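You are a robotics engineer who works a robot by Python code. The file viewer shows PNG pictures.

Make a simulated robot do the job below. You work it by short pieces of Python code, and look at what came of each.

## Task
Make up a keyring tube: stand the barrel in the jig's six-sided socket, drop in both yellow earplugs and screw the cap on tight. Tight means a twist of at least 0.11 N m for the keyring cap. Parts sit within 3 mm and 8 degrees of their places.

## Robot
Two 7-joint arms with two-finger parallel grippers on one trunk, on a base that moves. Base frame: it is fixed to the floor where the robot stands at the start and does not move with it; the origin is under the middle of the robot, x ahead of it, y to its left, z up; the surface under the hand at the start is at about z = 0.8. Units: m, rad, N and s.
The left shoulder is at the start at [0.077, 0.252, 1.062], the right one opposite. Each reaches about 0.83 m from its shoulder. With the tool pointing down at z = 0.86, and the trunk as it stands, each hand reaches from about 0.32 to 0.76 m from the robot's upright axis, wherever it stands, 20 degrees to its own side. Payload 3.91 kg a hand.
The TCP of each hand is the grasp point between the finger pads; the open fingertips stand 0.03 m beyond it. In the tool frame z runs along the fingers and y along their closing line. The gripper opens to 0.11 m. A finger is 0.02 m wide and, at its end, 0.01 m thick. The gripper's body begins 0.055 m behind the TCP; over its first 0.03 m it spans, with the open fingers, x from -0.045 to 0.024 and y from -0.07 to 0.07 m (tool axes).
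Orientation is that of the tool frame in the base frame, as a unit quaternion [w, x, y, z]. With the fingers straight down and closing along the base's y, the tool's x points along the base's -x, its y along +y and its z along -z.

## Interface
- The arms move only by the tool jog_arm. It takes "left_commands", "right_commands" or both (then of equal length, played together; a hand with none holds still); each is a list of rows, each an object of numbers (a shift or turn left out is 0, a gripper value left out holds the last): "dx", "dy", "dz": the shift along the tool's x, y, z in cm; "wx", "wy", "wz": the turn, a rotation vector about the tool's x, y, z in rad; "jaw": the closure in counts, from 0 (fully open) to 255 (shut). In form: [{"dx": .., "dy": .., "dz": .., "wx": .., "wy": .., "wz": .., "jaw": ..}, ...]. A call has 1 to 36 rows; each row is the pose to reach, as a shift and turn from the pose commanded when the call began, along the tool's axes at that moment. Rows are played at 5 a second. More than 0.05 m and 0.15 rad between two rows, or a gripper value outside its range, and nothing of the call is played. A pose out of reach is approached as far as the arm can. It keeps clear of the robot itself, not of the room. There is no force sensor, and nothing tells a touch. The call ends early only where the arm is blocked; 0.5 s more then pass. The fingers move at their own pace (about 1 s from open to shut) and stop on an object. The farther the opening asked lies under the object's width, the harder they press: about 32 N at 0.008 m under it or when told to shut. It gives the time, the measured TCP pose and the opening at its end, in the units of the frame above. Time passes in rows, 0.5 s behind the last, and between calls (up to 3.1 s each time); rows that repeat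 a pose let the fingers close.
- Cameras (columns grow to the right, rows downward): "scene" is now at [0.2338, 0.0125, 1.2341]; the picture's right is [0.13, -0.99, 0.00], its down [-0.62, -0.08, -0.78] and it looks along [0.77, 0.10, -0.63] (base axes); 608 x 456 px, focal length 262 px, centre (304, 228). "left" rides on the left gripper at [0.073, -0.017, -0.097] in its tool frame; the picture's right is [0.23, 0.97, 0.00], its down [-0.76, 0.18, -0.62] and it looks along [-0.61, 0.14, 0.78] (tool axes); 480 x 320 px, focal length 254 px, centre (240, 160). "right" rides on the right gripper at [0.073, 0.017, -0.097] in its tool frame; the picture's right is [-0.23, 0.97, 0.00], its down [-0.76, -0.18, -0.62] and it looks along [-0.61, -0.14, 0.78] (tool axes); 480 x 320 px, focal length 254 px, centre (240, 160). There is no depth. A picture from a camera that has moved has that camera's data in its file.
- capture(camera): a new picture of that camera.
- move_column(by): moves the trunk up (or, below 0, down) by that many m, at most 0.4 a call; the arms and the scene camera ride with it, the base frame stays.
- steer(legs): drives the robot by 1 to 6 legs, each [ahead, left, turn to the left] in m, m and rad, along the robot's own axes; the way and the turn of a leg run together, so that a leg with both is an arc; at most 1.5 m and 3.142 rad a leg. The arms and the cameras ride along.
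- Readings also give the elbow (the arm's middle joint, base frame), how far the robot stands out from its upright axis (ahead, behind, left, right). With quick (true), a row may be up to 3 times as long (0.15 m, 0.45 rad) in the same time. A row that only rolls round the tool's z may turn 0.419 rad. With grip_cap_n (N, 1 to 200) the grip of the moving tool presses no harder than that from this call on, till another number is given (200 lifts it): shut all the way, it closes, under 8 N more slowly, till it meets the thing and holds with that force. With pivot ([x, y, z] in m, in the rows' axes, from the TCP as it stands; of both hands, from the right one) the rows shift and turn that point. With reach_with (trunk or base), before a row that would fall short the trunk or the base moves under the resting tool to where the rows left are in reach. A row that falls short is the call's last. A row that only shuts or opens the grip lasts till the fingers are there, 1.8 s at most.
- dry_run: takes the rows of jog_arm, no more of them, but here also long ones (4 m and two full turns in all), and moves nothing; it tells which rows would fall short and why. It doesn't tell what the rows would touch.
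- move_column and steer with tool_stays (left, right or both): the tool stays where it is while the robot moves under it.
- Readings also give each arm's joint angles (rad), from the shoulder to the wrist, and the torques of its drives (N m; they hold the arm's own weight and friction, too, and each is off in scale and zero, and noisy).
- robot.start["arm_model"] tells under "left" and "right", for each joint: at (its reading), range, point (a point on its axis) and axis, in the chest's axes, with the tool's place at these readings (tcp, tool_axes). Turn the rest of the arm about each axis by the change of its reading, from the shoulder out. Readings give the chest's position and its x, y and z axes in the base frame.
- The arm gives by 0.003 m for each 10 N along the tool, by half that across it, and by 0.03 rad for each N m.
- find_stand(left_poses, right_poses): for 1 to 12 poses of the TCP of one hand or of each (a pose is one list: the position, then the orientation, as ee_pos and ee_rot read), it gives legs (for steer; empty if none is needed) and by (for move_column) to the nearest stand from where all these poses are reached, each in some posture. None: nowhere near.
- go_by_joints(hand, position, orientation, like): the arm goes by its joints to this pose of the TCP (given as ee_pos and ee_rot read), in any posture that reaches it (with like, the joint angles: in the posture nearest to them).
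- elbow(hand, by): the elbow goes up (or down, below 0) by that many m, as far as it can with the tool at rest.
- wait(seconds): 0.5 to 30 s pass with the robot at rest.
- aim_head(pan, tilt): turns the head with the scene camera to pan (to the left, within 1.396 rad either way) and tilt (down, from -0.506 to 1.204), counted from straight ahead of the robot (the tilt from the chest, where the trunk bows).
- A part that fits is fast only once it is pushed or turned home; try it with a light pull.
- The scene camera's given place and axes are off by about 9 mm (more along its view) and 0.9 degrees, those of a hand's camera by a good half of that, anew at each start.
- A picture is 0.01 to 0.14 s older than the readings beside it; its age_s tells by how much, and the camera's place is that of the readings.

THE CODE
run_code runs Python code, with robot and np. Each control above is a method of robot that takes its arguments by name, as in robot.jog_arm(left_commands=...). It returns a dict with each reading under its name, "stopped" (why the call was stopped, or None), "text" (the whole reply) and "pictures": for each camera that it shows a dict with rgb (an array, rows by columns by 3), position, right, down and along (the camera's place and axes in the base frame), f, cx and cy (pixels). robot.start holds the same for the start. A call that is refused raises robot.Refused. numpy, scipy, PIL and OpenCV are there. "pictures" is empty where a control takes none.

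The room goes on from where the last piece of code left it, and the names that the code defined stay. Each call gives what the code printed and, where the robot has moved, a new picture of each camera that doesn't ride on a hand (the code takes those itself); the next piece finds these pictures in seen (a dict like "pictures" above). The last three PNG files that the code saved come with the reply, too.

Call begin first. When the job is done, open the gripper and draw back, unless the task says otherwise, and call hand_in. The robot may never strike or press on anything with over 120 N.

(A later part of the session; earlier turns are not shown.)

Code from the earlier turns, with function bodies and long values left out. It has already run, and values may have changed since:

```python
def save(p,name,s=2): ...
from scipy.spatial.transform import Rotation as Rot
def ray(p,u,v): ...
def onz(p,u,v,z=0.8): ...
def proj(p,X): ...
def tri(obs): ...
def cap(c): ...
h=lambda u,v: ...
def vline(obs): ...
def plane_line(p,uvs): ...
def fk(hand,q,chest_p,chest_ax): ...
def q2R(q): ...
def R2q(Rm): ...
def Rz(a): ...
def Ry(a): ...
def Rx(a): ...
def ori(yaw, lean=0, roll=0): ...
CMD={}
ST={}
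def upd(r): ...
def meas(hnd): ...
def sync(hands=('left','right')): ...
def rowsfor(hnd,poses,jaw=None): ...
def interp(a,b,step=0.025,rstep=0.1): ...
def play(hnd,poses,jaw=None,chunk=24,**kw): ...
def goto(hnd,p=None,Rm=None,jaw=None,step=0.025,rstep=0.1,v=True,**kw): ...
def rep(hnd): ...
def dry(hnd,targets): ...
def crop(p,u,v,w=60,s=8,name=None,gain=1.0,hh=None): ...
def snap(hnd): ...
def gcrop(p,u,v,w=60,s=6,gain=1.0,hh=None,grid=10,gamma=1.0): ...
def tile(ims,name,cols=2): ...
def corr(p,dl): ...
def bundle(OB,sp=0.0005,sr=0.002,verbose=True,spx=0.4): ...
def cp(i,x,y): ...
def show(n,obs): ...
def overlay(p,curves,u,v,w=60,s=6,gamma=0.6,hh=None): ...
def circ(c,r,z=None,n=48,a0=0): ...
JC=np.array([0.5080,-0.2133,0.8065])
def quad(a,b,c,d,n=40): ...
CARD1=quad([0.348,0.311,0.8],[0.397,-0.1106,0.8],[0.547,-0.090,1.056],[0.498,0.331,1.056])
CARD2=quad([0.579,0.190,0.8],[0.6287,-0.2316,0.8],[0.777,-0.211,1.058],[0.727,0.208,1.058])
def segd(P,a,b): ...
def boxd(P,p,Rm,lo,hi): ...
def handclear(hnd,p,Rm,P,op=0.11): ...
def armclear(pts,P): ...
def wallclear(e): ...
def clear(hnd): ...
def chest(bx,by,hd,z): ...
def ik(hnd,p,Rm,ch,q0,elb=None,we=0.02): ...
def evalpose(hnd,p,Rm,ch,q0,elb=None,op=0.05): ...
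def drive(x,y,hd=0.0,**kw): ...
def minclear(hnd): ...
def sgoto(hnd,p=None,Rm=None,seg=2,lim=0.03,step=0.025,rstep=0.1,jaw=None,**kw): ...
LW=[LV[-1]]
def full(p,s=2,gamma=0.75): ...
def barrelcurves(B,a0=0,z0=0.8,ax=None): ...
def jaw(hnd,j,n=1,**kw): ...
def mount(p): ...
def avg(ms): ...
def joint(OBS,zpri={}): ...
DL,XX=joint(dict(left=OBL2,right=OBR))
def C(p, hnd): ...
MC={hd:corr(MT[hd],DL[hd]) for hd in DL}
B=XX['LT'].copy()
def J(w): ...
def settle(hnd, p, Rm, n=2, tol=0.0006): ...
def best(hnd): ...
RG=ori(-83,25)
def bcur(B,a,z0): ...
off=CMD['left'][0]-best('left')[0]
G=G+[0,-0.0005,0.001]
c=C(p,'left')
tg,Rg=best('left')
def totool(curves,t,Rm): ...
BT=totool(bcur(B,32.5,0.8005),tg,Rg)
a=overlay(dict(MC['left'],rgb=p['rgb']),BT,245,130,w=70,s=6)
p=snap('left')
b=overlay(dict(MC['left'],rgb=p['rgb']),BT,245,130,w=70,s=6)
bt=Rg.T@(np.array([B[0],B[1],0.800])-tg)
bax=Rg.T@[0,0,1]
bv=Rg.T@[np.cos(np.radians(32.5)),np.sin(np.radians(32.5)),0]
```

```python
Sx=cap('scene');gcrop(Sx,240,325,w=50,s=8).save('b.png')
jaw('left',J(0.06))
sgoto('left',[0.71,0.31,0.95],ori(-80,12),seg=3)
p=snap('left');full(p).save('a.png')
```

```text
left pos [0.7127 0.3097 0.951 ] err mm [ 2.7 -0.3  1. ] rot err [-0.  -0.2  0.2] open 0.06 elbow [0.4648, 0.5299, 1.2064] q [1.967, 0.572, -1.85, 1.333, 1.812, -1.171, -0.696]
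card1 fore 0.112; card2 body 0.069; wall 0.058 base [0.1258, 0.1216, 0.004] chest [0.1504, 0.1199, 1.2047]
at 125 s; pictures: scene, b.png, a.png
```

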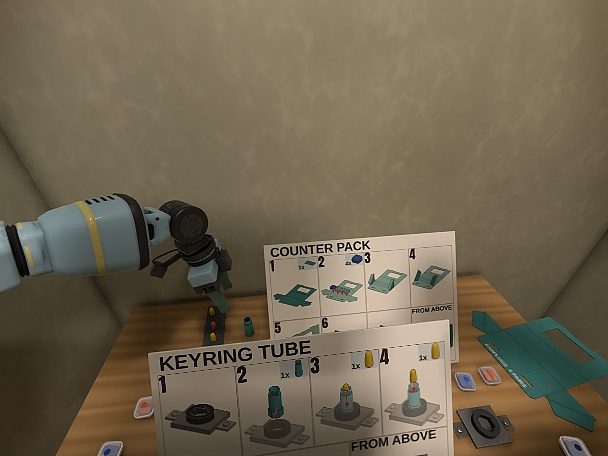

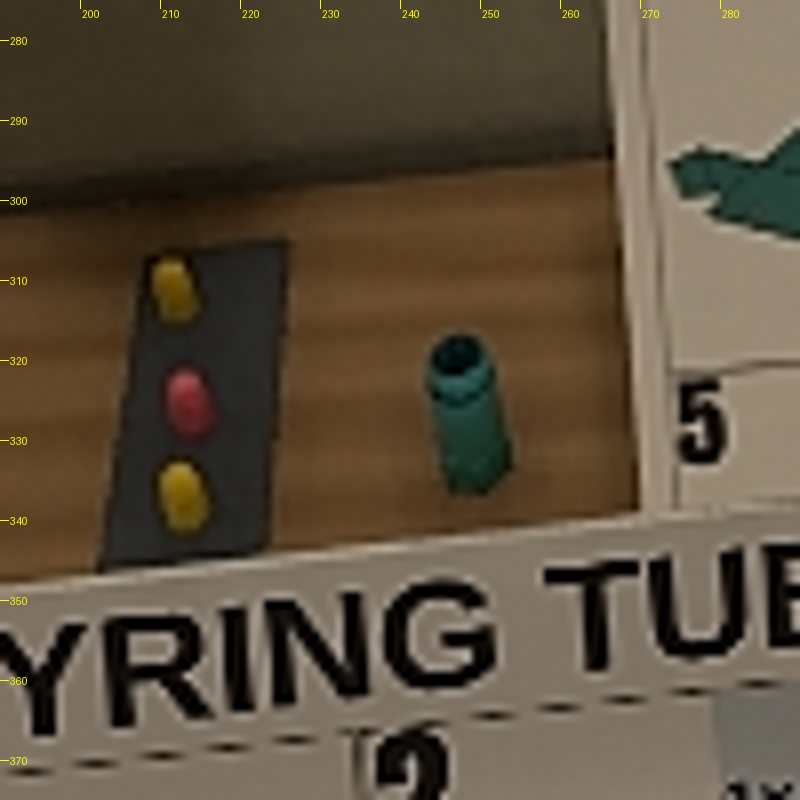

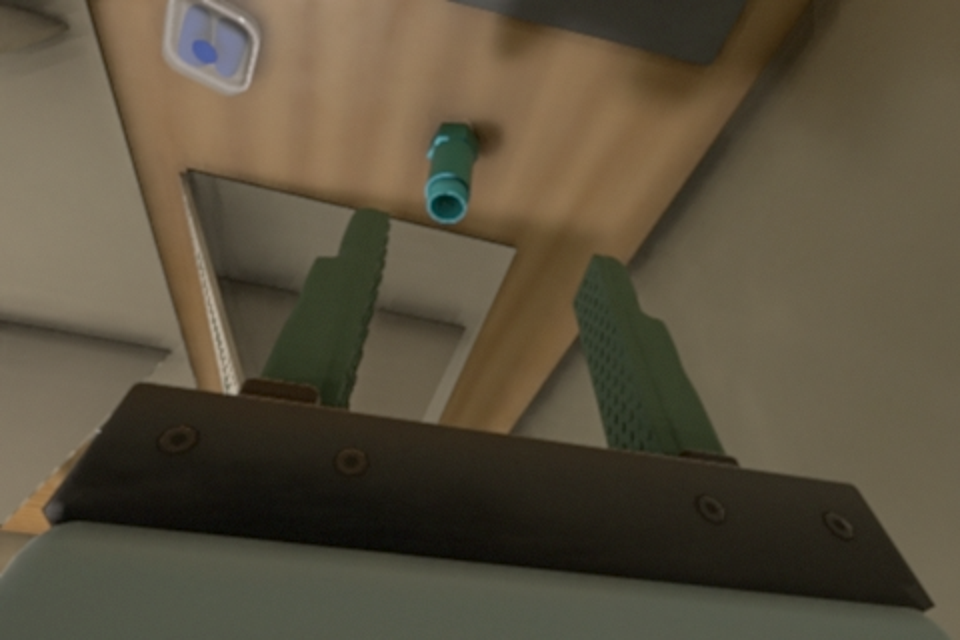

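```python
V0=C(p,'left')
B2=onz(V0,447/2,206/2,0.8512);print(B2)
RG=ori(-83,17)
G=np.array([B2[0],B2[1],0.8+0.032])-RG@[0,0,0.018]
sgoto('left',[0.70,0.31,0.90],ori(-45,5),seg=3);V1=C(snap('left'),'left')
sgoto('left',G-RG@[0,0,0.04]+off,RG,seg=3);V2=C(snap('left'),'left')
tile([overlay(c,bcur(B2,32.5,0.8005)[:1],*proj(c,B2-[0,0,0.025]),w=45,s=8) for c in (V0,V1,V2)],'a.png',3)
```

```text
[0.7086 0.266  0.8512]
left pos [0.702  0.3109 0.9002] err mm [2.  0.9 0.2] rot err [ 0.3 -0.1 -0.1] open 0.06 elbow [0.4721, 0.5081, 1.2049] q [1.979, 0.504, -2.012, 1.372, 1.703, -1.096, 0.042]
card1 fore 0.082; card2 body 0.03; wall 0.079 base [0.1258, 0.1216, 0.004] chest [0.1529, 0.1193, 1.2043]
left pos [0.707  0.2827 0.8857] err mm [ 2.3  0.3 -0.4] rot err [-0.  -0.3  0.1] open 0.06 elbow [0.4687, 0.5174, 1.168] q [1.838, 0.529, -1.857, 1.292, 1.81, -1.014, -0.778]
card1 fore 0.076; card2 body 0.05; wall 0.072 base [0.1258, 0.1216, 0.004] chest [0.1518, 0.1194, 1.2043]
a.png 0 at (0, 0) origin (181, 41, 8)
a.png 1 at (720, 0) origin (158, 80, 8)
a.png 2 at (1440, 0) origin (198, 61, 8)
at 132 s; pictures: scene
```

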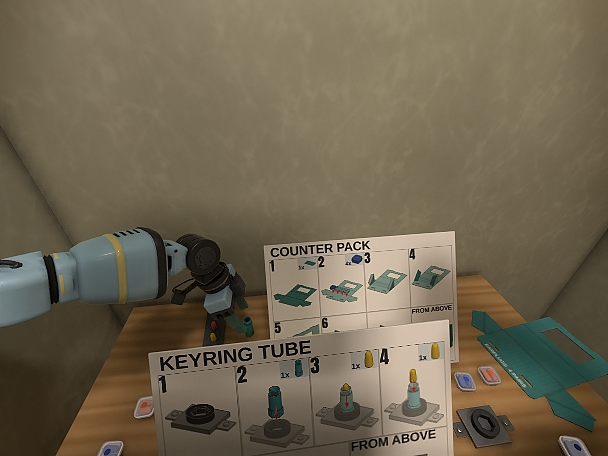

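```python
tile([overlay(c,bcur(B2,32.5,0.8005)[:1],*proj(c,B2-[0,0,0.025]),w=45,s=8) for c in (V0,V1,V2)],'b.png',2)
```

```text
b.png 0 at (0, 0) origin (181, 41, 8)
b.png 1 at (720, 0) origin (158, 80, 8)
b.png 2 at (0, 720) origin (198, 61, 8)
at 132 s; pictures: b.png
```

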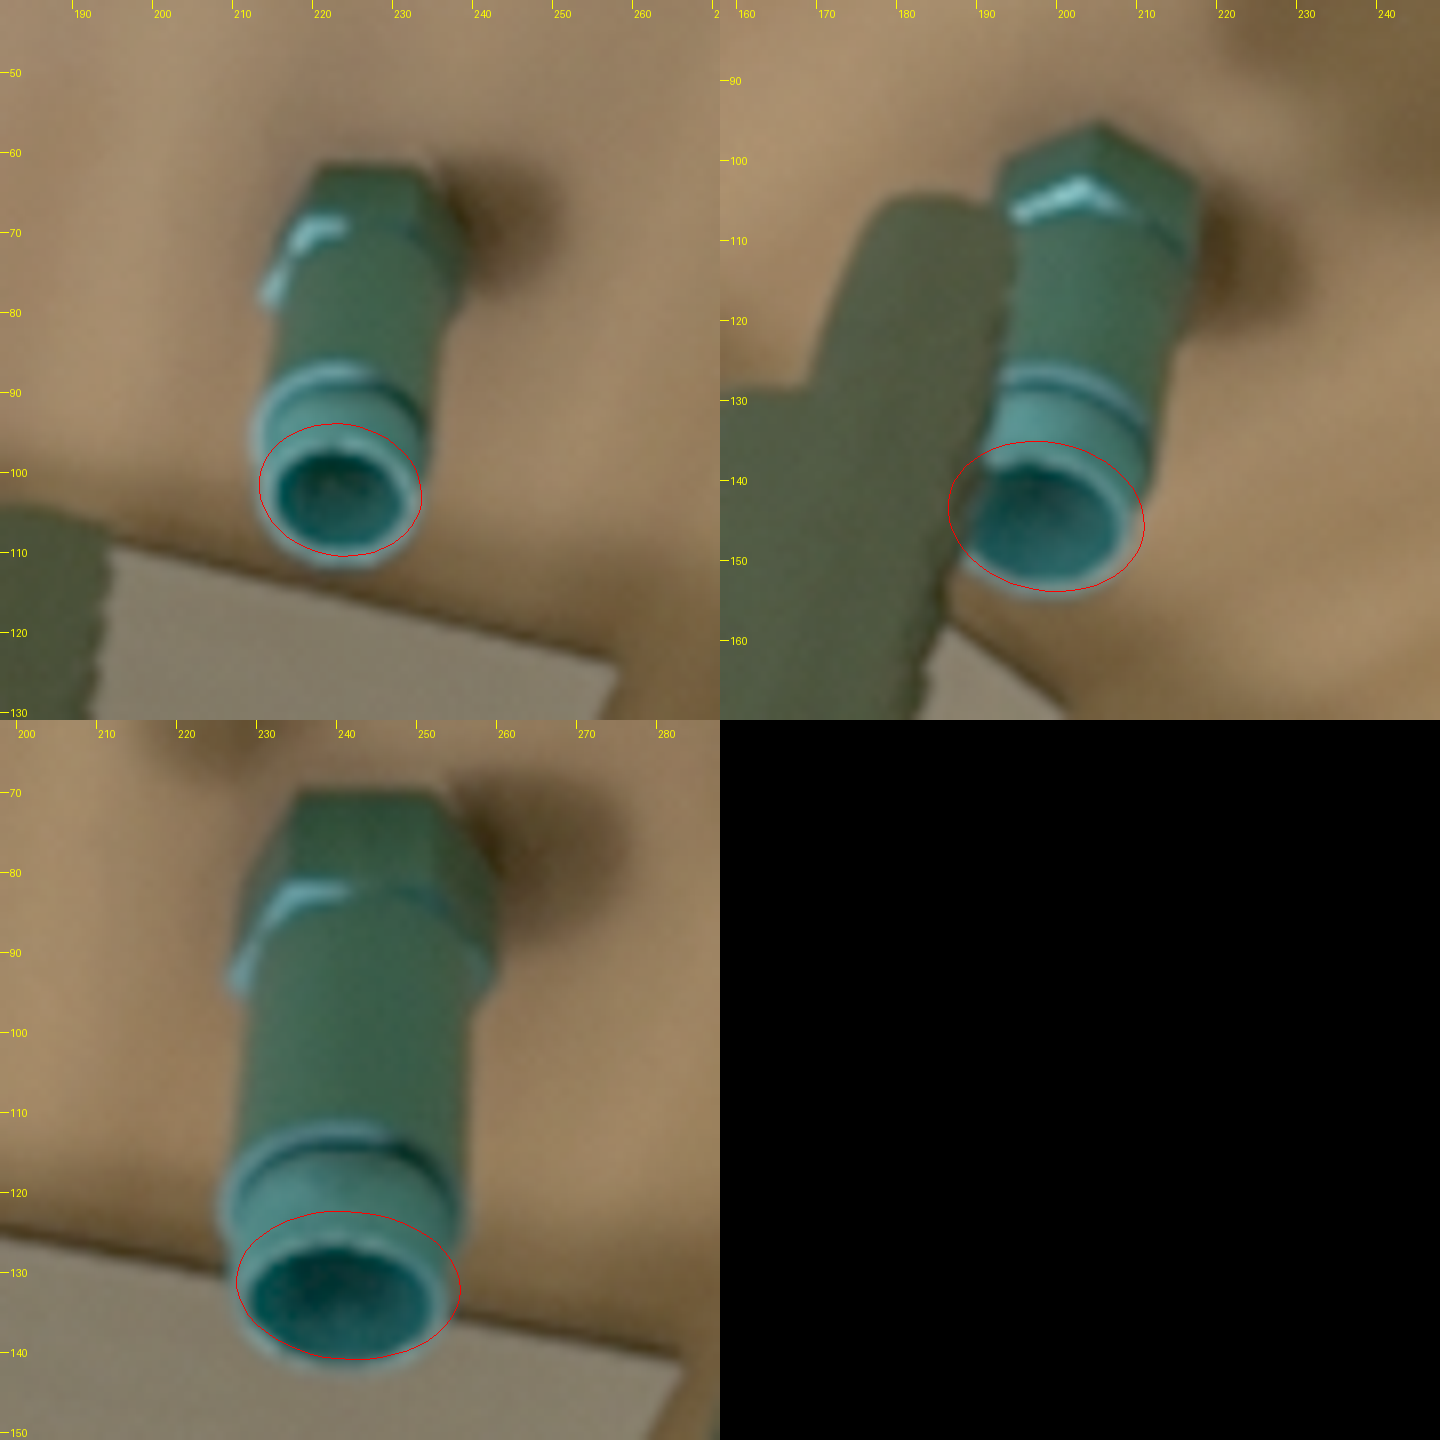

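```python
T2,e=tri([(V0,181+340/8,41+500/8),(V1,158+323/8,80+523/8),(V2,198+340/8,61+582/8)]);print(T2,e)
for c,u0,v0,tx,ty,ps in [(V0,181,41,0,0,[(318,162),(421,165)]),(V1,158,80,720,0,[(1003,158),(1100,120),(1200,183)]),(V2,198,61,0,720,[(297,790),(437,790)])]:
    Xs=[onz(c,u0+(x-tx)/8,v0+(y-ty)/8,0.7995) for x,y in ps]
    print([(float(round(np.hypot(*(X-T2)[:2])*1e3,1)),float(round(np.degrees(np.arctan2(*(X-T2)[1::-1]))%60,1))) for X in Xs],'edges',[(float(round(np.linalg.norm(b-a)*1e3,1)),float(round(np.degrees(np.arctan2(*(b-a)[1::-1]))%60,1))) for a,b in zip(Xs,Xs[1:])])
B2=T2
G=np.array([B2[0],B2[1],0.8+0.031])-RG@[0,0,0.018]
off=CMD['left'][0]-best('left')[0]
sgoto('left',G+off,RG,step=0.012,seg=4)
settle('left',G,RG)
p=snap('left');c=C(p,'left')
overlay(c,bcur(B2,22,0.8005),*proj(c,B2-[0,0,0.025]),w=70,s=6).save('a.png')
```

```text
[0.7083 0.2659 0.8517] [array([-0.4, -0.2]), array([-0.1,  0.4]), array([ 0.4, -0.2])]
[(12.0, 22.5), (12.3, 19.7)] edges [(12.7, 22.4)]
[(12.6, 20.6), (12.2, 23.8), (12.0, 20.7)] edges [(11.8, 20.7), (12.7, 21.3)]
[(11.9, 25.1), (11.7, 20.1)] edges [(12.7, 21.8)]
left pos [0.7092 0.2695 0.8488] err mm [ 3.2 -1.5  0.3] rot err [-0.  -0.3  0.1] open 0.06 elbow [0.4756, 0.4992, 1.1421] q [1.763, 0.475, -1.852, 1.216, 1.784, -0.972, -0.794]
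card1 fore 0.058; card2 body 0.036; wall 0.089 base [0.1258, 0.1215, 0.004] chest [0.1518, 0.1193, 1.2043]
settled err mm [-0.1  1.   1.2] deg [ 0.   0.2 -0.5]
at 136 s; pictures: scene, a.png
```

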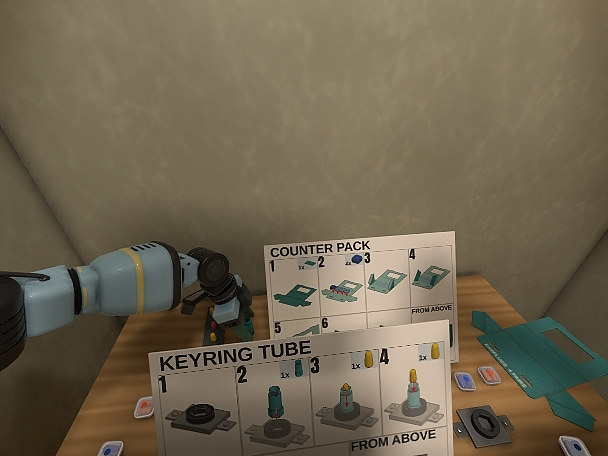

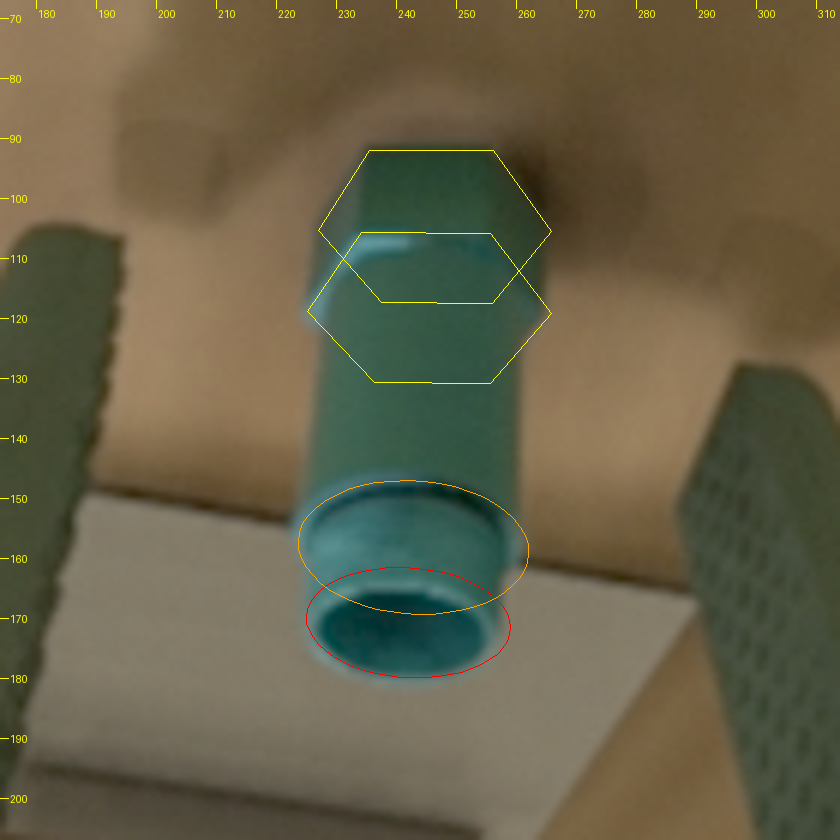

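```python
print(jaw('left',J(0.027),grip_cap_n=200))
print(jaw('left',255,n=3))
p=snap('left');print(ST['left_opening'])
tg,Rg=best('left')
def bcur(B,a,z0):
    return [(circ(B,0.0088,z0+0.0515),'red'),(circ(B,0.0125,z0,6,a),'yellow'),(circ(B,0.0125,z0+0.013,6,a),'yellow'),(circ(B,0.0103,z0+0.0425),'orange')]
BT=totool(bcur(B2,21.7,0.8),tg,Rg)
bt=Rg.T@(np.array([B2[0],B2[1],0.800])-tg);print(bt);bt[1]=0; bax=Rg.T@[0,0,1]
a=overlay(dict(MC['left'],rgb=p['rgb']),BT,245,135,w=60,s=6)
goto('left',CMD['left'][0]+[0,0,0.005],step=0.003)
for k in range(3): upd(robot.wait(seconds=1.5));print(ST['left_opening'])
p=snap('left')
b=overlay(dict(MC['left'],rgb=p['rgb']),BT,245,135,w=60,s=6)
tile([a,b],'a.png')
```

```text
0.0271
0.0197
0.0197
[0.0085 0.0002 0.049 ]
left pos [0.707  0.2708 0.8545] err mm [ 0.9 -0.4  0.9] rot err [-0.  -0.  -0.2] open 0.0197 elbow [0.471, 0.5009, 1.1478] q [1.77, 0.482, -1.845, 1.223, 1.791, -0.991, -0.803]
0.0197
0.0197
0.0197
a.png 0 at (0, 0) origin (185, 75, 6)
a.png 1 at (720, 0) origin (185, 75, 6)
at 144 s; pictures: scene, a.png
```

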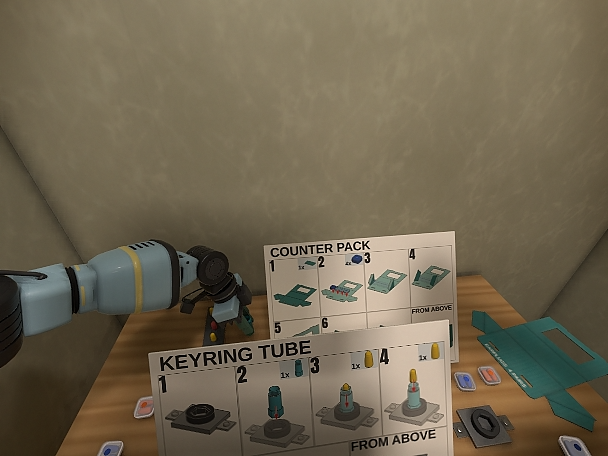

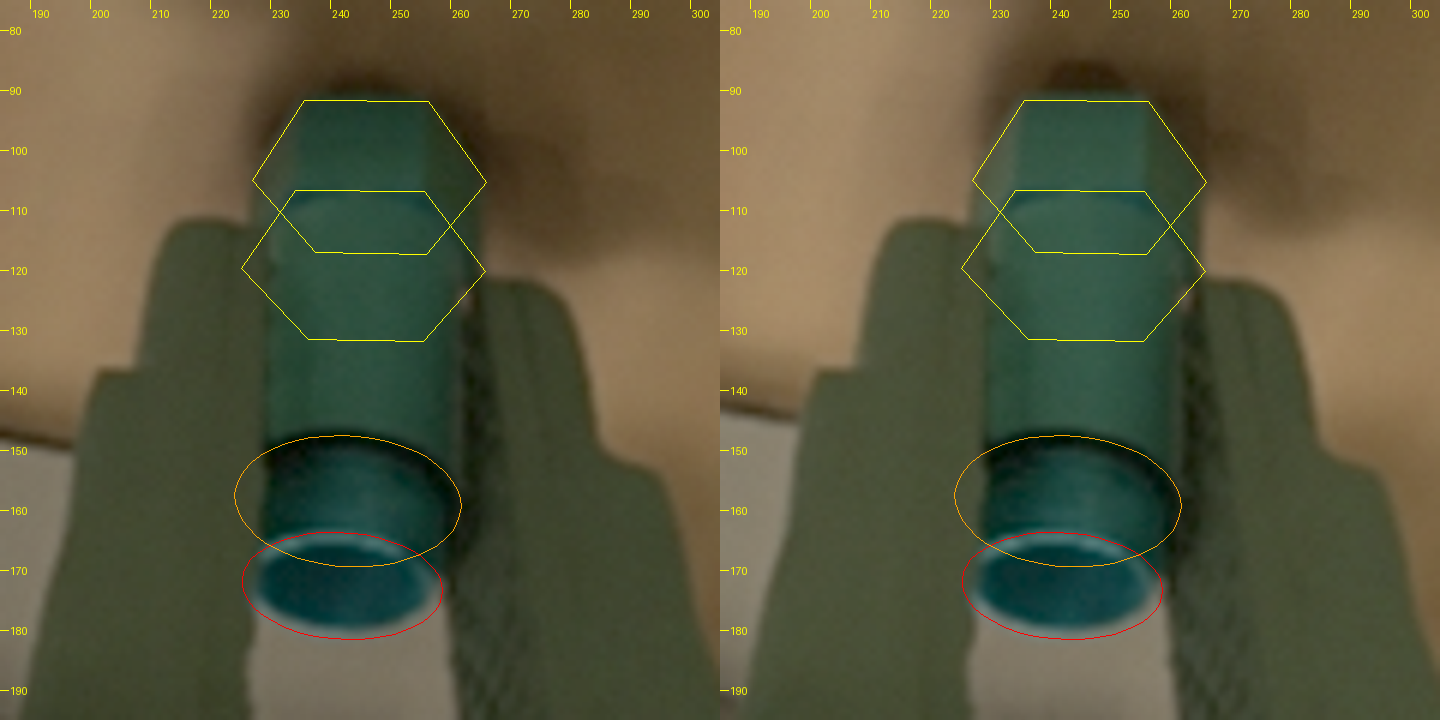

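```python
def carry(hnd,p=None,Rm=None,lo=0.015,step=0.012,rstep=0.05,seg=5,lim=0.03):
    p=CMD[hnd][0] if p is None else p; Rm=CMD[hnd][1] if Rm is None else Rm
    ps=interp(CMD[hnd],(p,Rm),step,rstep)
    hc=min(min(handclear(hnd,a,b,P,ST[hnd+'_opening']).values()) for a,b in ps for P in (CARD1,CARD2))
    if hc<0.01: raise Exception('hand too near a card %.3f'%hc)
    for i in range(0,len(ps),seg):
        r=play(hnd,ps[i:i+seg]);a,w=minclear(hnd)
        if r['stopped'] or a<lim or w<0.015 or ST[hnd+'_opening']<lo:
            rep(hnd);clear(hnd);raise Exception('halt: arm %.3f wall %.3f open %.4f %s'%(a,w,ST[hnd+'_opening'],r['stopped']))
    rep(hnd);clear(hnd)
P0=CMD['left'][0].copy()
carry('left',P0+[0,0.025,0.003],ori(-78,17))
carry('left',P0+[-0.005,0.0,0.003],ori(-83,17))
carry('left',P0+[0,0.02,0.04])
p=snap('left');a=overlay(dict(MC['left'],rgb=p['rgb']),BT,245,135,w=60,s=6)
carry('left',[0.71,0.29,0.96],ori(-78,17))
p=snap('left');b=overlay(dict(MC['left'],rgb=p['rgb']),BT,245,135,w=60,s=6)
tile([a,b],'a.png')
```

```text
left pos [0.7087 0.2951 0.8578] err mm [ 2.6 -1.1  1.2] rot err [ 0.1 -0.3 -0.1] open 0.0197 elbow [0.4683, 0.5208, 1.1556] q [1.801, 0.543, -1.881, 1.278, 1.785, -0.949, -0.717]
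card1 fore 0.072; card2 body 0.055; wall 0.067 base [0.1258, 0.1216, 0.004] chest [0.151, 0.1196, 1.2045]
left pos [0.7027 0.271  0.8574] err mm [ 1.6 -0.2  0.8] rot err [ 0.2 -0.3  0.1] open 0.0197 elbow [0.4727, 0.5074, 1.1499] q [1.791, 0.497, -1.866, 1.272, 1.78, -0.972, -0.761]
card1 fore 0.06; card2 body 0.038; wall 0.082 base [0.1258, 0.1215, 0.004] chest [0.151, 0.1194, 1.2045]
left pos [0.7061 0.2912 0.8932] err mm [ 0.  -0.  -0.4] rot err [-0.  -0.3  0.1] open 0.0197 elbow [0.4669, 0.5248, 1.172] q [1.868, 0.559, -1.864, 1.319, 1.822, -1.025, -0.782]
card1 fore 0.084; card2 body 0.058; wall 0.063 base [0.1258, 0.1216, 0.004] chest [0.1517, 0.1191, 1.2038]
left pos [0.7106 0.2887 0.9606] err mm [ 0.6 -1.3  0.6] rot err [ 0.2  0.1 -0.1] open 0.0197 elbow [0.4659, 0.5308, 1.2072] q [1.983, 0.583, -1.84, 1.377, 1.85, -1.11, -0.651]
card1 fore 0.112; card2 body 0.053; wall 0.056 base [0.1258, 0.1215, 0.004] chest [0.1516, 0.1189, 1.2039]
a.png 0 at (0, 0) origin (185, 75, 6)
a.png 1 at (720, 0) origin (185, 75, 6)
at 150 s; pictures: scene, a.png
```

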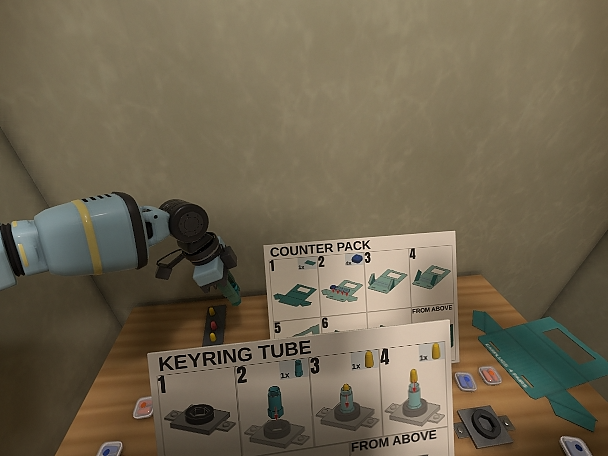

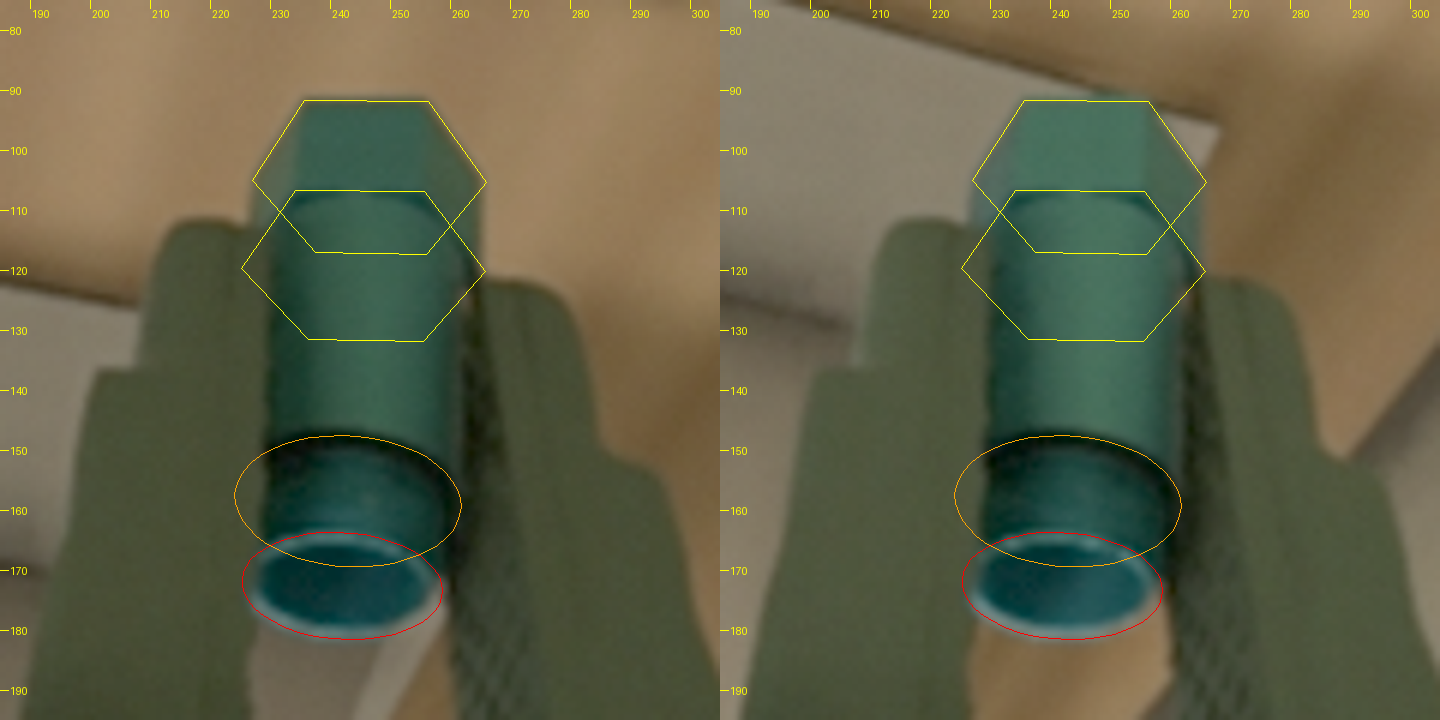

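```python
carry('left',[0.71,0.29,1.17],ori(-40,17),step=0.015)
carry('left',[0.68,0.20,1.18],ori(-10,17),step=0.015)
drive(0.0,-0.22)
rep('left');clear('left');clear('right')
```

```text
left pos [0.7117 0.2871 1.1704] err mm [ 1.7 -2.9  0.4] rot err [ 0.3  0.  -0. ] open 0.0197 elbow [0.4359, 0.5294, 1.3215] q [2.36, 0.569, -1.806, 1.422, 1.899, -1.351, 0.12]
card1 cam 0.198; card2 fing 0.1; wall 0.057 base [0.1258, 0.1215, 0.004] chest [0.1513, 0.12, 1.2052]
left pos [0.6799 0.1974 1.1819] err mm [-0.1 -2.6  1.9] rot err [ 0.1 -0.1 -0.1] open 0.0197 elbow [0.4471, 0.4579, 1.3627] q [2.477, 0.349, -1.883, 1.489, 1.866, -1.335, 0.897]
card1 fing 0.181; card2 fing 0.102; wall 0.126 base [0.1258, 0.1215, 0.004] chest [0.1509, 0.1194, 1.2044]
base [-0.0015, -0.2224, -0.002] None [0.583, 0.28, 0.414, 0.627]
left pos [ 0.5524 -0.1488  1.1796] err mm [0. 0. 0.] rot err [0. 0. 0.] open 0.0197 elbow [0.3197, 0.1141, 1.3623] q [2.477, 0.349, -1.883, 1.491, 1.866, -1.335, 0.897]
card1 fing 0.097; card2 fing 0.212; wall 0.456 base [-0.0015, -0.2224, -0.002] chest [0.024, -0.2232, 1.2045]
card1 fing 0.465; card2 fing 0.546; wall 1.332 base [-0.0015, -0.2224, -0.002] chest [0.024, -0.2232, 1.2045]
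at 162 s; pictures: scene
```

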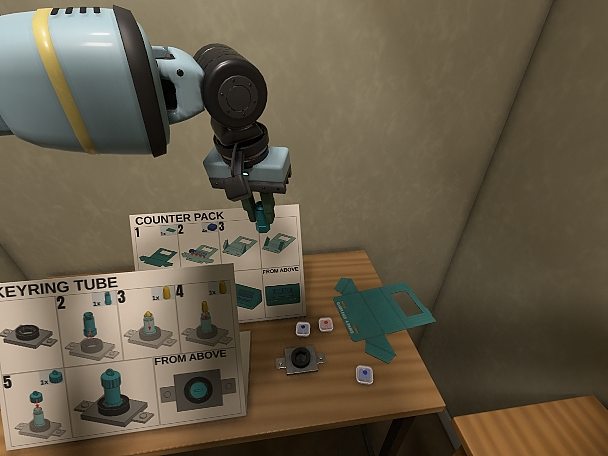

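```python
bv=Rg.T@[np.cos(np.radians(21.7)),np.sin(np.radians(21.7)),0]
Rn=Rz(6.8+120-21.7)@Rg   # keep the barrel upright, vertex to 6.8 mod 60
print(Rot.from_matrix(Rn@ori(22.1,17).T).as_rotvec(degrees=True))
JC=np.array([*np.mean([XX[k] for k in 'ABCD'],0)[:2],0.8065]);print(JC)
carry('left',[0.50,-0.23,1.15],Rn,step=0.015)
carry('left',JC+[0,0,0.07]-Rn@bt,Rn,step=0.015,seg=4)
def jcur(JC,a=6.8):
    e1=np.array([np.cos(np.radians(a)),np.sin(np.radians(a)),0]);e2=np.array([-e1[1],e1[0],0])
    return [(circ(JC,0.0213,JC[2]+0.012),'red'),(circ(JC,0.0132,JC[2],6,a),'lime'),(circ(JC,0.0153,JC[2]+0.012,6,a),'cyan'),([JC+sx*0.0292*e1+sy*0.0339*e2 for sx,sy in[(1,1),(1,-1),(-1,-1),(-1,1),(1,1)]],'magenta')]
W0=C(snap('left'),'left')
carry('left',JC+[0,0,0.03]-Rn@bt,Rn,step=0.01,seg=4)
W1=C(snap('left'),'left')
tile([overlay(c,jcur(JC),*proj(c,JC+[0,0,0.01]),w=65,s=6) for c in (W0,W1)],'a.png')
```

```text
[-0.1648 -0.0019 -0.4633]
[ 0.5077 -0.2129  0.8065]
left pos [ 0.5011 -0.2284  1.1519] err mm [1.1 1.6 1.9] rot err [ 0.1 -0.2 -0.1] open 0.0197 elbow [0.3246, 0.0285, 1.3811] q [2.513, 0.091, -1.939, 1.504, 1.899, -1.377, 1.669]
card1 fing 0.133; card2 fing 0.251; wall 0.54 base [-0.0015, -0.2224, -0.002] chest [0.0228, -0.2231, 1.2061]
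left pos [ 0.5025 -0.2131  0.9281] err mm [0.6 1.9 2.2] rot err [ 0.  -0.1 -0.2] open 0.0197 elbow [0.367, 0.0143, 1.2755] q [2.201, 0.03, -2.206, 1.588, 1.564, -1.04, 1.92]
card1 body 0.041; card2 fing 0.136; wall 0.564 base [-0.0015, -0.2224, -0.002] chest [0.024, -0.2247, 1.2055]
left pos [ 0.5034 -0.2138  0.8863] err mm [1.5 1.2 0.4] rot err [ 0.1 -0.1 -0.3] open 0.0197 elbow [0.3737, 0.0109, 1.2402] q [2.094, 0.024, -2.211, 1.541, 1.471, -1.035, 1.944]
card1 body 0.041; card2 fing 0.114; wall 0.567 base [-0.0015, -0.2224, -0.002] chest [0.024, -0.2247, 1.2058]
a.png 0 at (0, 0) origin (183, -17, 6)
a.png 1 at (780, 0) origin (182, 18, 6)
at 173 s; pictures: scene, a.png
```

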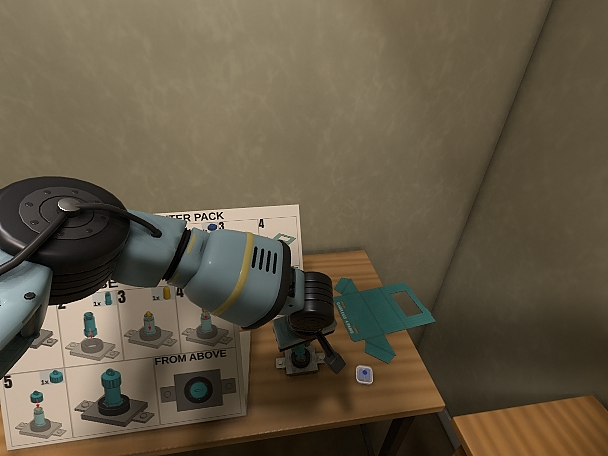

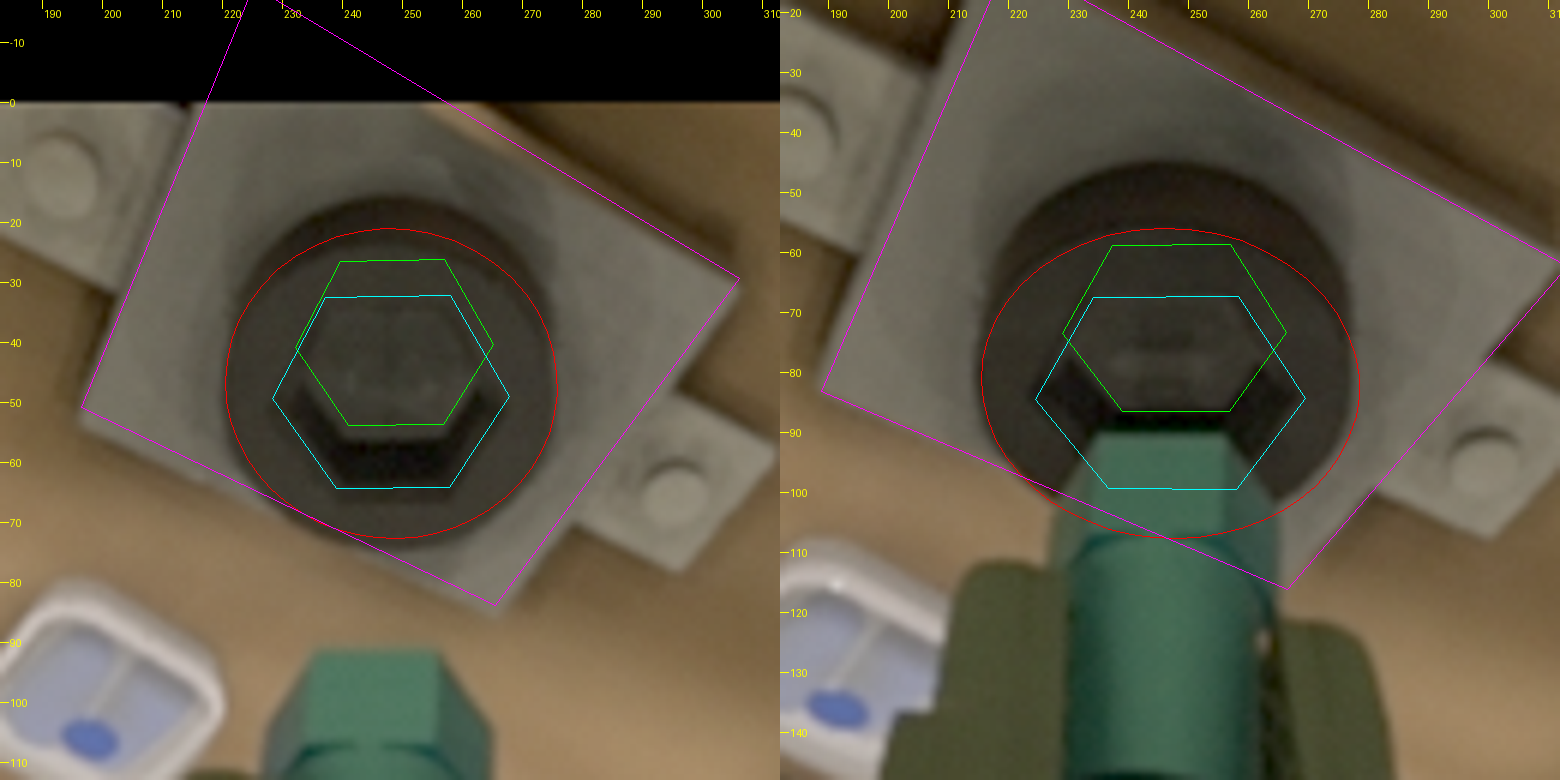

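```python
RO=ori(105,28);tgt=JC+[0,0,0.035]
def lookpose(hnd,Rm,tgt,dist,u=240,v=140):
    m=MC[hnd];_,d=ray(m,u,v);return tgt-Rm@(m['position']+d*dist)
PO=lookpose('right',RO,tgt,0.29);print(PO)
evalpose('right',PO,RO,(np.array(ST['chest position']),ST['chest axes']),ST['right_joint angles'])
dry('right',[(np.array([0.45,-0.45,1.05]),ori(70,15)),(PO,RO)])
```

```text
[ 0.5244 -0.3564  0.9245]
err 0.0000 [('fing', np.float64(0.237)), ('fing', np.float64(0.147))] wall 1.212 elbow [ 0.31 -0.64  1.09] q [ 1.51  0.6  -1.26  1.46  1.66 -1.36 -1.08]
every row is in reach
at 173 s; pictures: scene
```

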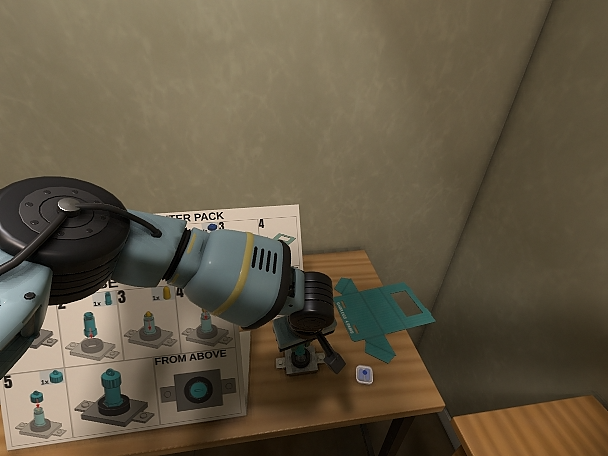

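```python
goto('right',[0.45,-0.47,1.05],ori(75,20))
goto('right',PO+[0,-0.03,0.02],RO)
goto('right',PO,RO)
off=CMD['left'][0]-best('left')[0]
Pt=JC+[0,0,0.017]-Rn@bt
carry('left',Pt+off,Rn,step=0.006,seg=4)
settle('left',Pt,Rn)
def both(extra=[],w=(55,32),s=(7,12),at=None):
    at=JC+[0,0,0.02] if at is None else at
    l=C(snap('left'),'left');r=C(dict(cap('right'),tcp=meas('right')),'right')
    tile([overlay(c,extra,*proj(c,at),w=ww,s=ss) for c,ww,ss in zip((l,r),w,s)],'a.png');return l,r
def toworld(curves,hnd='left'):
    t,Rm=best(hnd);return [([t+Rm@X for X in cv_],col) for cv_,col in curves]
l,r=both(jcur(JC)[:3:2]+toworld(BT)[1:2]);full(r).save('b.png')
```

```text
right pos [ 0.4508 -0.4675  1.0498] err mm [ 0.8  2.5 -0.2] rot err [-0.1  0.   0.3] open 0.11 elbow [0.2307, -0.7487, 1.1507] q [1.613, 1.037, -1.103, 1.998, 1.648, -1.496, -0.384]
right pos [ 0.5251 -0.3863  0.9457] err mm [0.7 0.1 1.2] rot err [ 0.  -0.2 -0.4] open 0.11 elbow [0.3005, -0.6576, 1.0944] q [1.487, 0.66, -1.166, 1.485, 1.66, -1.438, -1.1]
right pos [ 0.5243 -0.3563  0.9254] err mm [-0.1  0.1  0.9] rot err [-0.  -0.1 -0.4] open 0.11 elbow [0.3106, -0.637, 1.0853] q [1.482, 0.597, -1.211, 1.461, 1.632, -1.386, -1.072]
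left pos [ 0.5018 -0.2152  0.8715] err mm [0.9 1.8 0.3] rot err [ 0.  -0.1 -0.3] open 0.0197 elbow [0.3744, 0.0076, 1.2304] q [2.066, 0.012, -2.22, 1.524, 1.445, -1.025, 1.958]
card1 body 0.043; card2 fing 0.108; wall 0.571 base [-0.0015, -0.2224, -0.002] chest [0.0241, -0.2247, 1.2051]
settled err mm [ 0.3  0.5 -0.1] deg [-0.  -0.1  0.1]
a.png 0 at (0, 0) origin (191, 52, 7)
a.png 1 at (770, 0) origin (207, 96, 12)
at 182 s; pictures: scene, a.png, b.png
```

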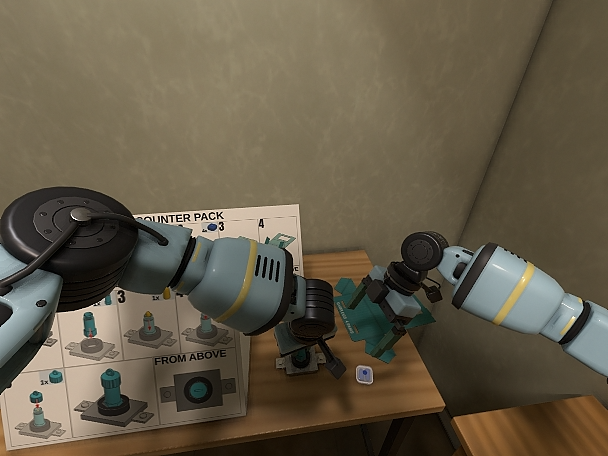

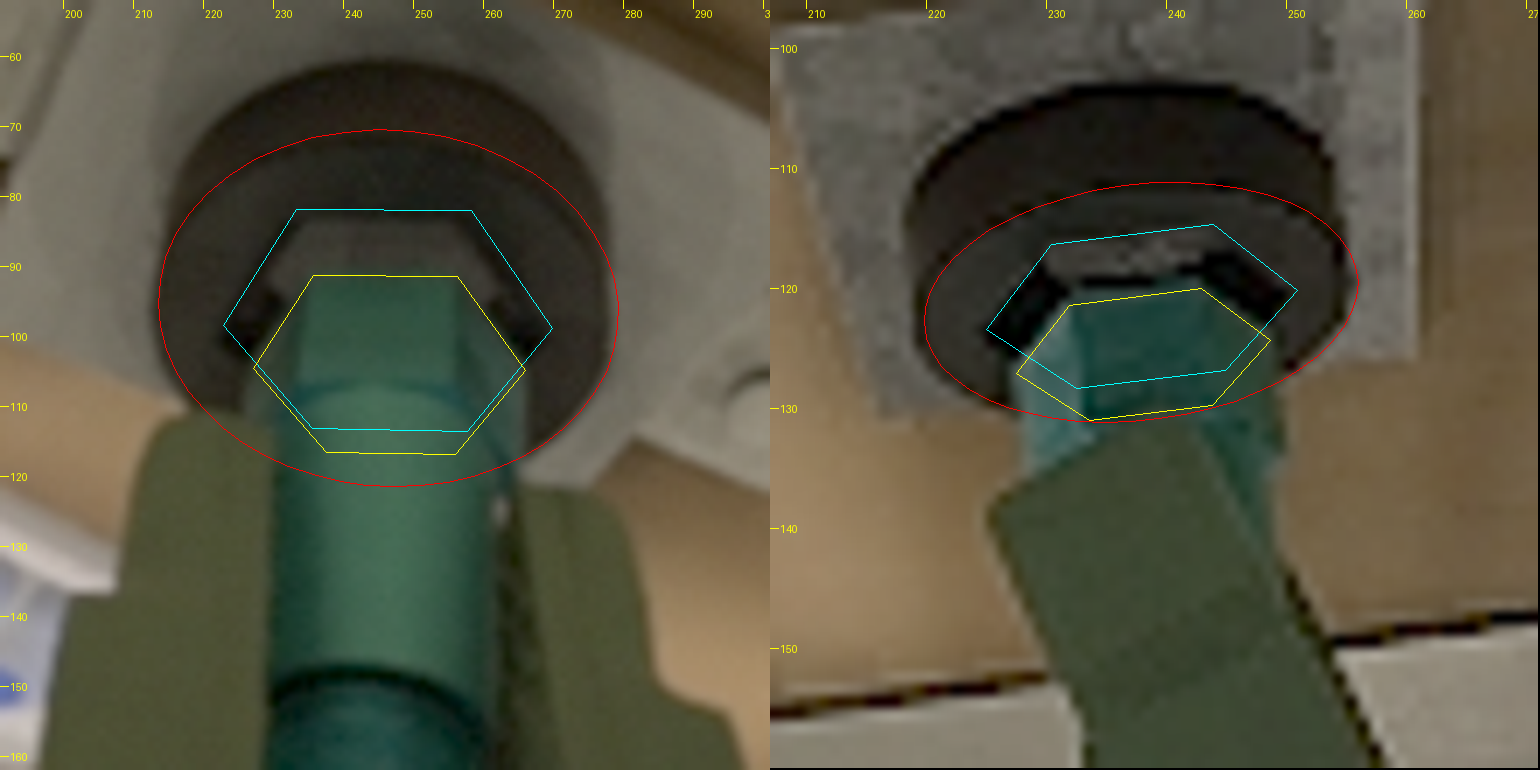

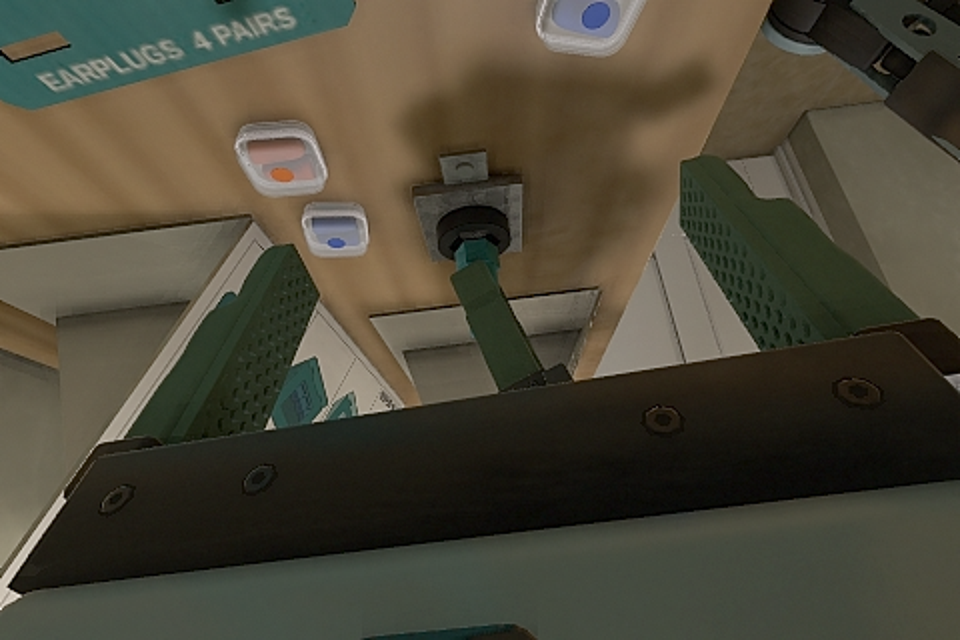

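```python
fw=np.array([np.cos(np.radians(22)),np.sin(np.radians(22)),0])
goto('left',CMD['left'][0]+fw*0.0007,v=False)
def down(hnd,dz,n):
    for k in range(n):
        goto(hnd,CMD[hnd][0]+[0,0,-dz],v=False);upd(robot.wait(seconds=0.5));t,Rm=best(hnd)
        print('cmd z %.4f'%CMD[hnd][0][2],'meas',t,'lag mm',np.round((t-CMD[hnd][0])*1e3,1),'tq',ST[hnd+'_joint torques'],ST[hnd+'_opening'])
down('left',0.003,4)
print('bottom',best('left')[0]+best('left')[1]@bt)
l,r=both(jcur(JC)[:3:2]+toworld(BT)[1:3])
```

```text
cmd z 0.8680 meas [ 0.5019 -0.2141  0.8704] lag mm [0.5 1.6 2.5] tq [20.12, 1.15, 6.72, -1.21, -0.22, 0.03, -0.09] 0.0197
cmd z 0.8650 meas [ 0.5025 -0.2139  0.8662] lag mm [1.1 1.8 1.3] tq [19.64, 1.57, 5.5, -0.77, -0.07, -0.3, -0.06] 0.0197
cmd z 0.8620 meas [ 0.5025 -0.2142  0.8634] lag mm [1.1 1.5 1.5] tq [19.42, 2.52, 5.53, -0.93, -0.05, -0.49, -0.08] 0.0197
cmd z 0.8590 meas [ 0.5028 -0.2144  0.8597] lag mm [1.4 1.3 0.7] tq [20.33, 1.47, 6.54, -1.02, -0.14, -0.19, -0.1] 0.0197
bottom [ 0.5083 -0.2122  0.8103]
a.png 0 at (0, 0) origin (190, 67, 7)
a.png 1 at (770, 0) origin (207, 96, 12)
at 187 s; pictures: scene, a.png
```

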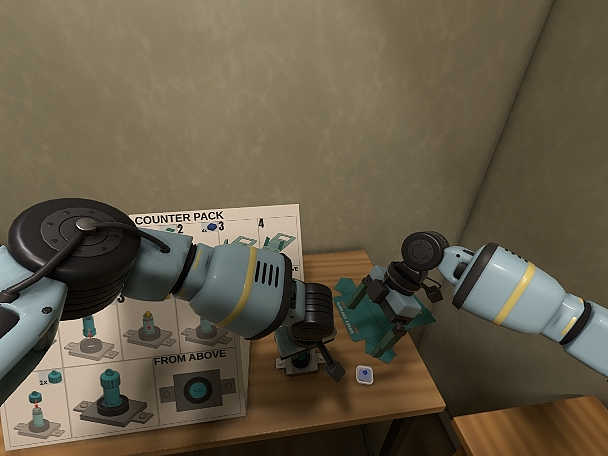

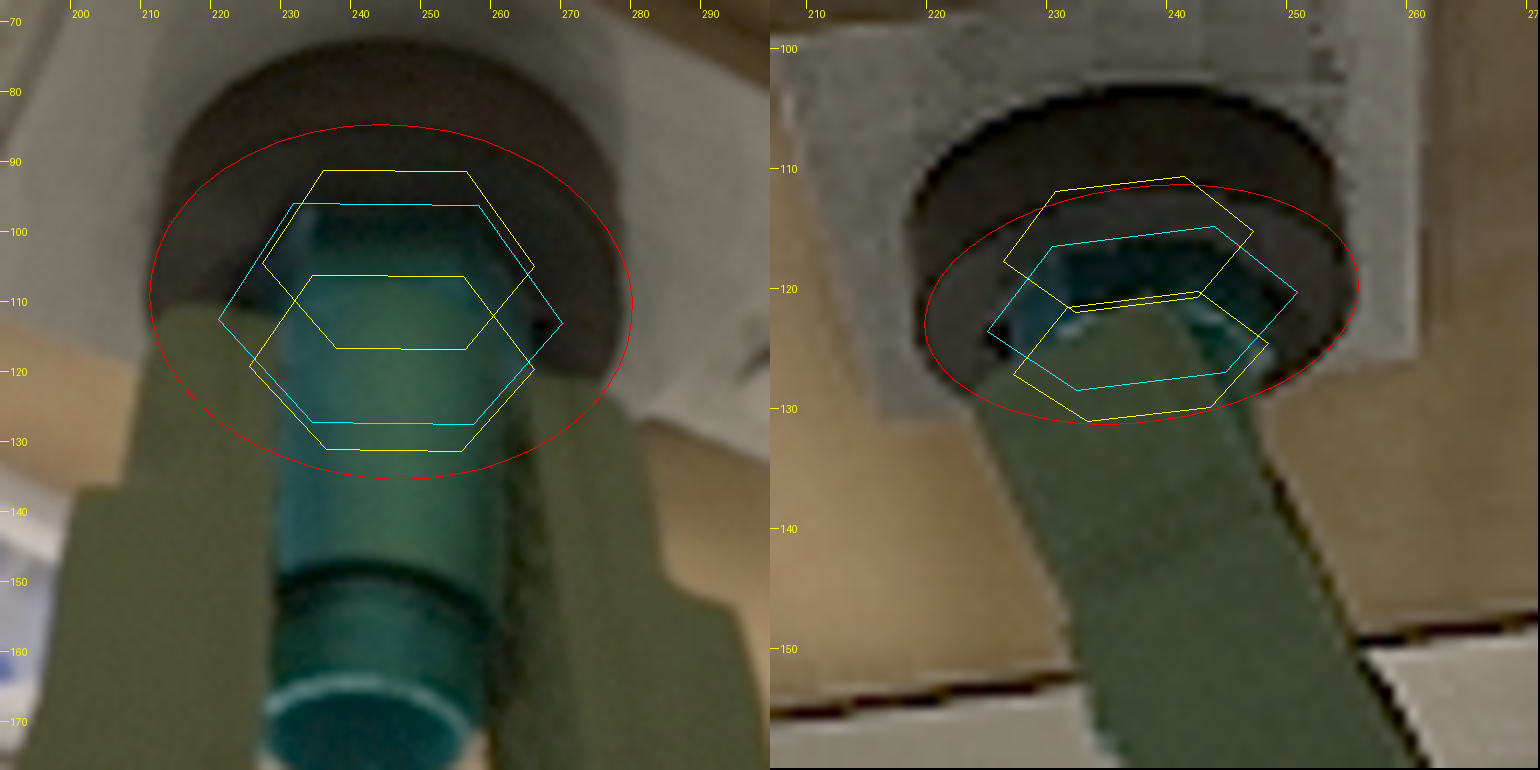

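```python
down('left',0.0015,4)
print('bottom',best('left')[0]+best('left')[1]@bt)
l,r=both(jcur(JC)[:3:2]+toworld(BT)[:3:2],at=JC+[0,0,0.025])
```

```text
cmd z 0.8575 meas [ 0.5019 -0.2145  0.8585] lag mm [0.5 1.1 1. ] tq [19.25, 0.95, 6.64, -0.25, 0.2, -0.07, -0.09] 0.0197
cmd z 0.8560 meas [ 0.5021 -0.2151  0.8581] lag mm [0.7 0.6 2.2] tq [17.84, 1.36, 5.6, 0.34, 0.43, -0.28, -0.1] 0.0197
cmd z 0.8545 meas [ 0.502  -0.2152  0.858 ] lag mm [0.6 0.5 3.5] tq [17.02, 0.75, 5.01, 0.17, 0.52, -0.22, -0.11] 0.0197
cmd z 0.8530 meas [ 0.5019 -0.2154  0.8578] lag mm [0.5 0.3 4.9] tq [16.28, 0.22, 5.25, 0.55, 0.57, 0.28, -0.04] 0.0197
bottom [ 0.5078 -0.2132  0.8085]
a.png 0 at (0, 0) origin (190, 77, 7)
a.png 1 at (770, 0) origin (207, 100, 12)
at 192 s; pictures: scene, a.png
```

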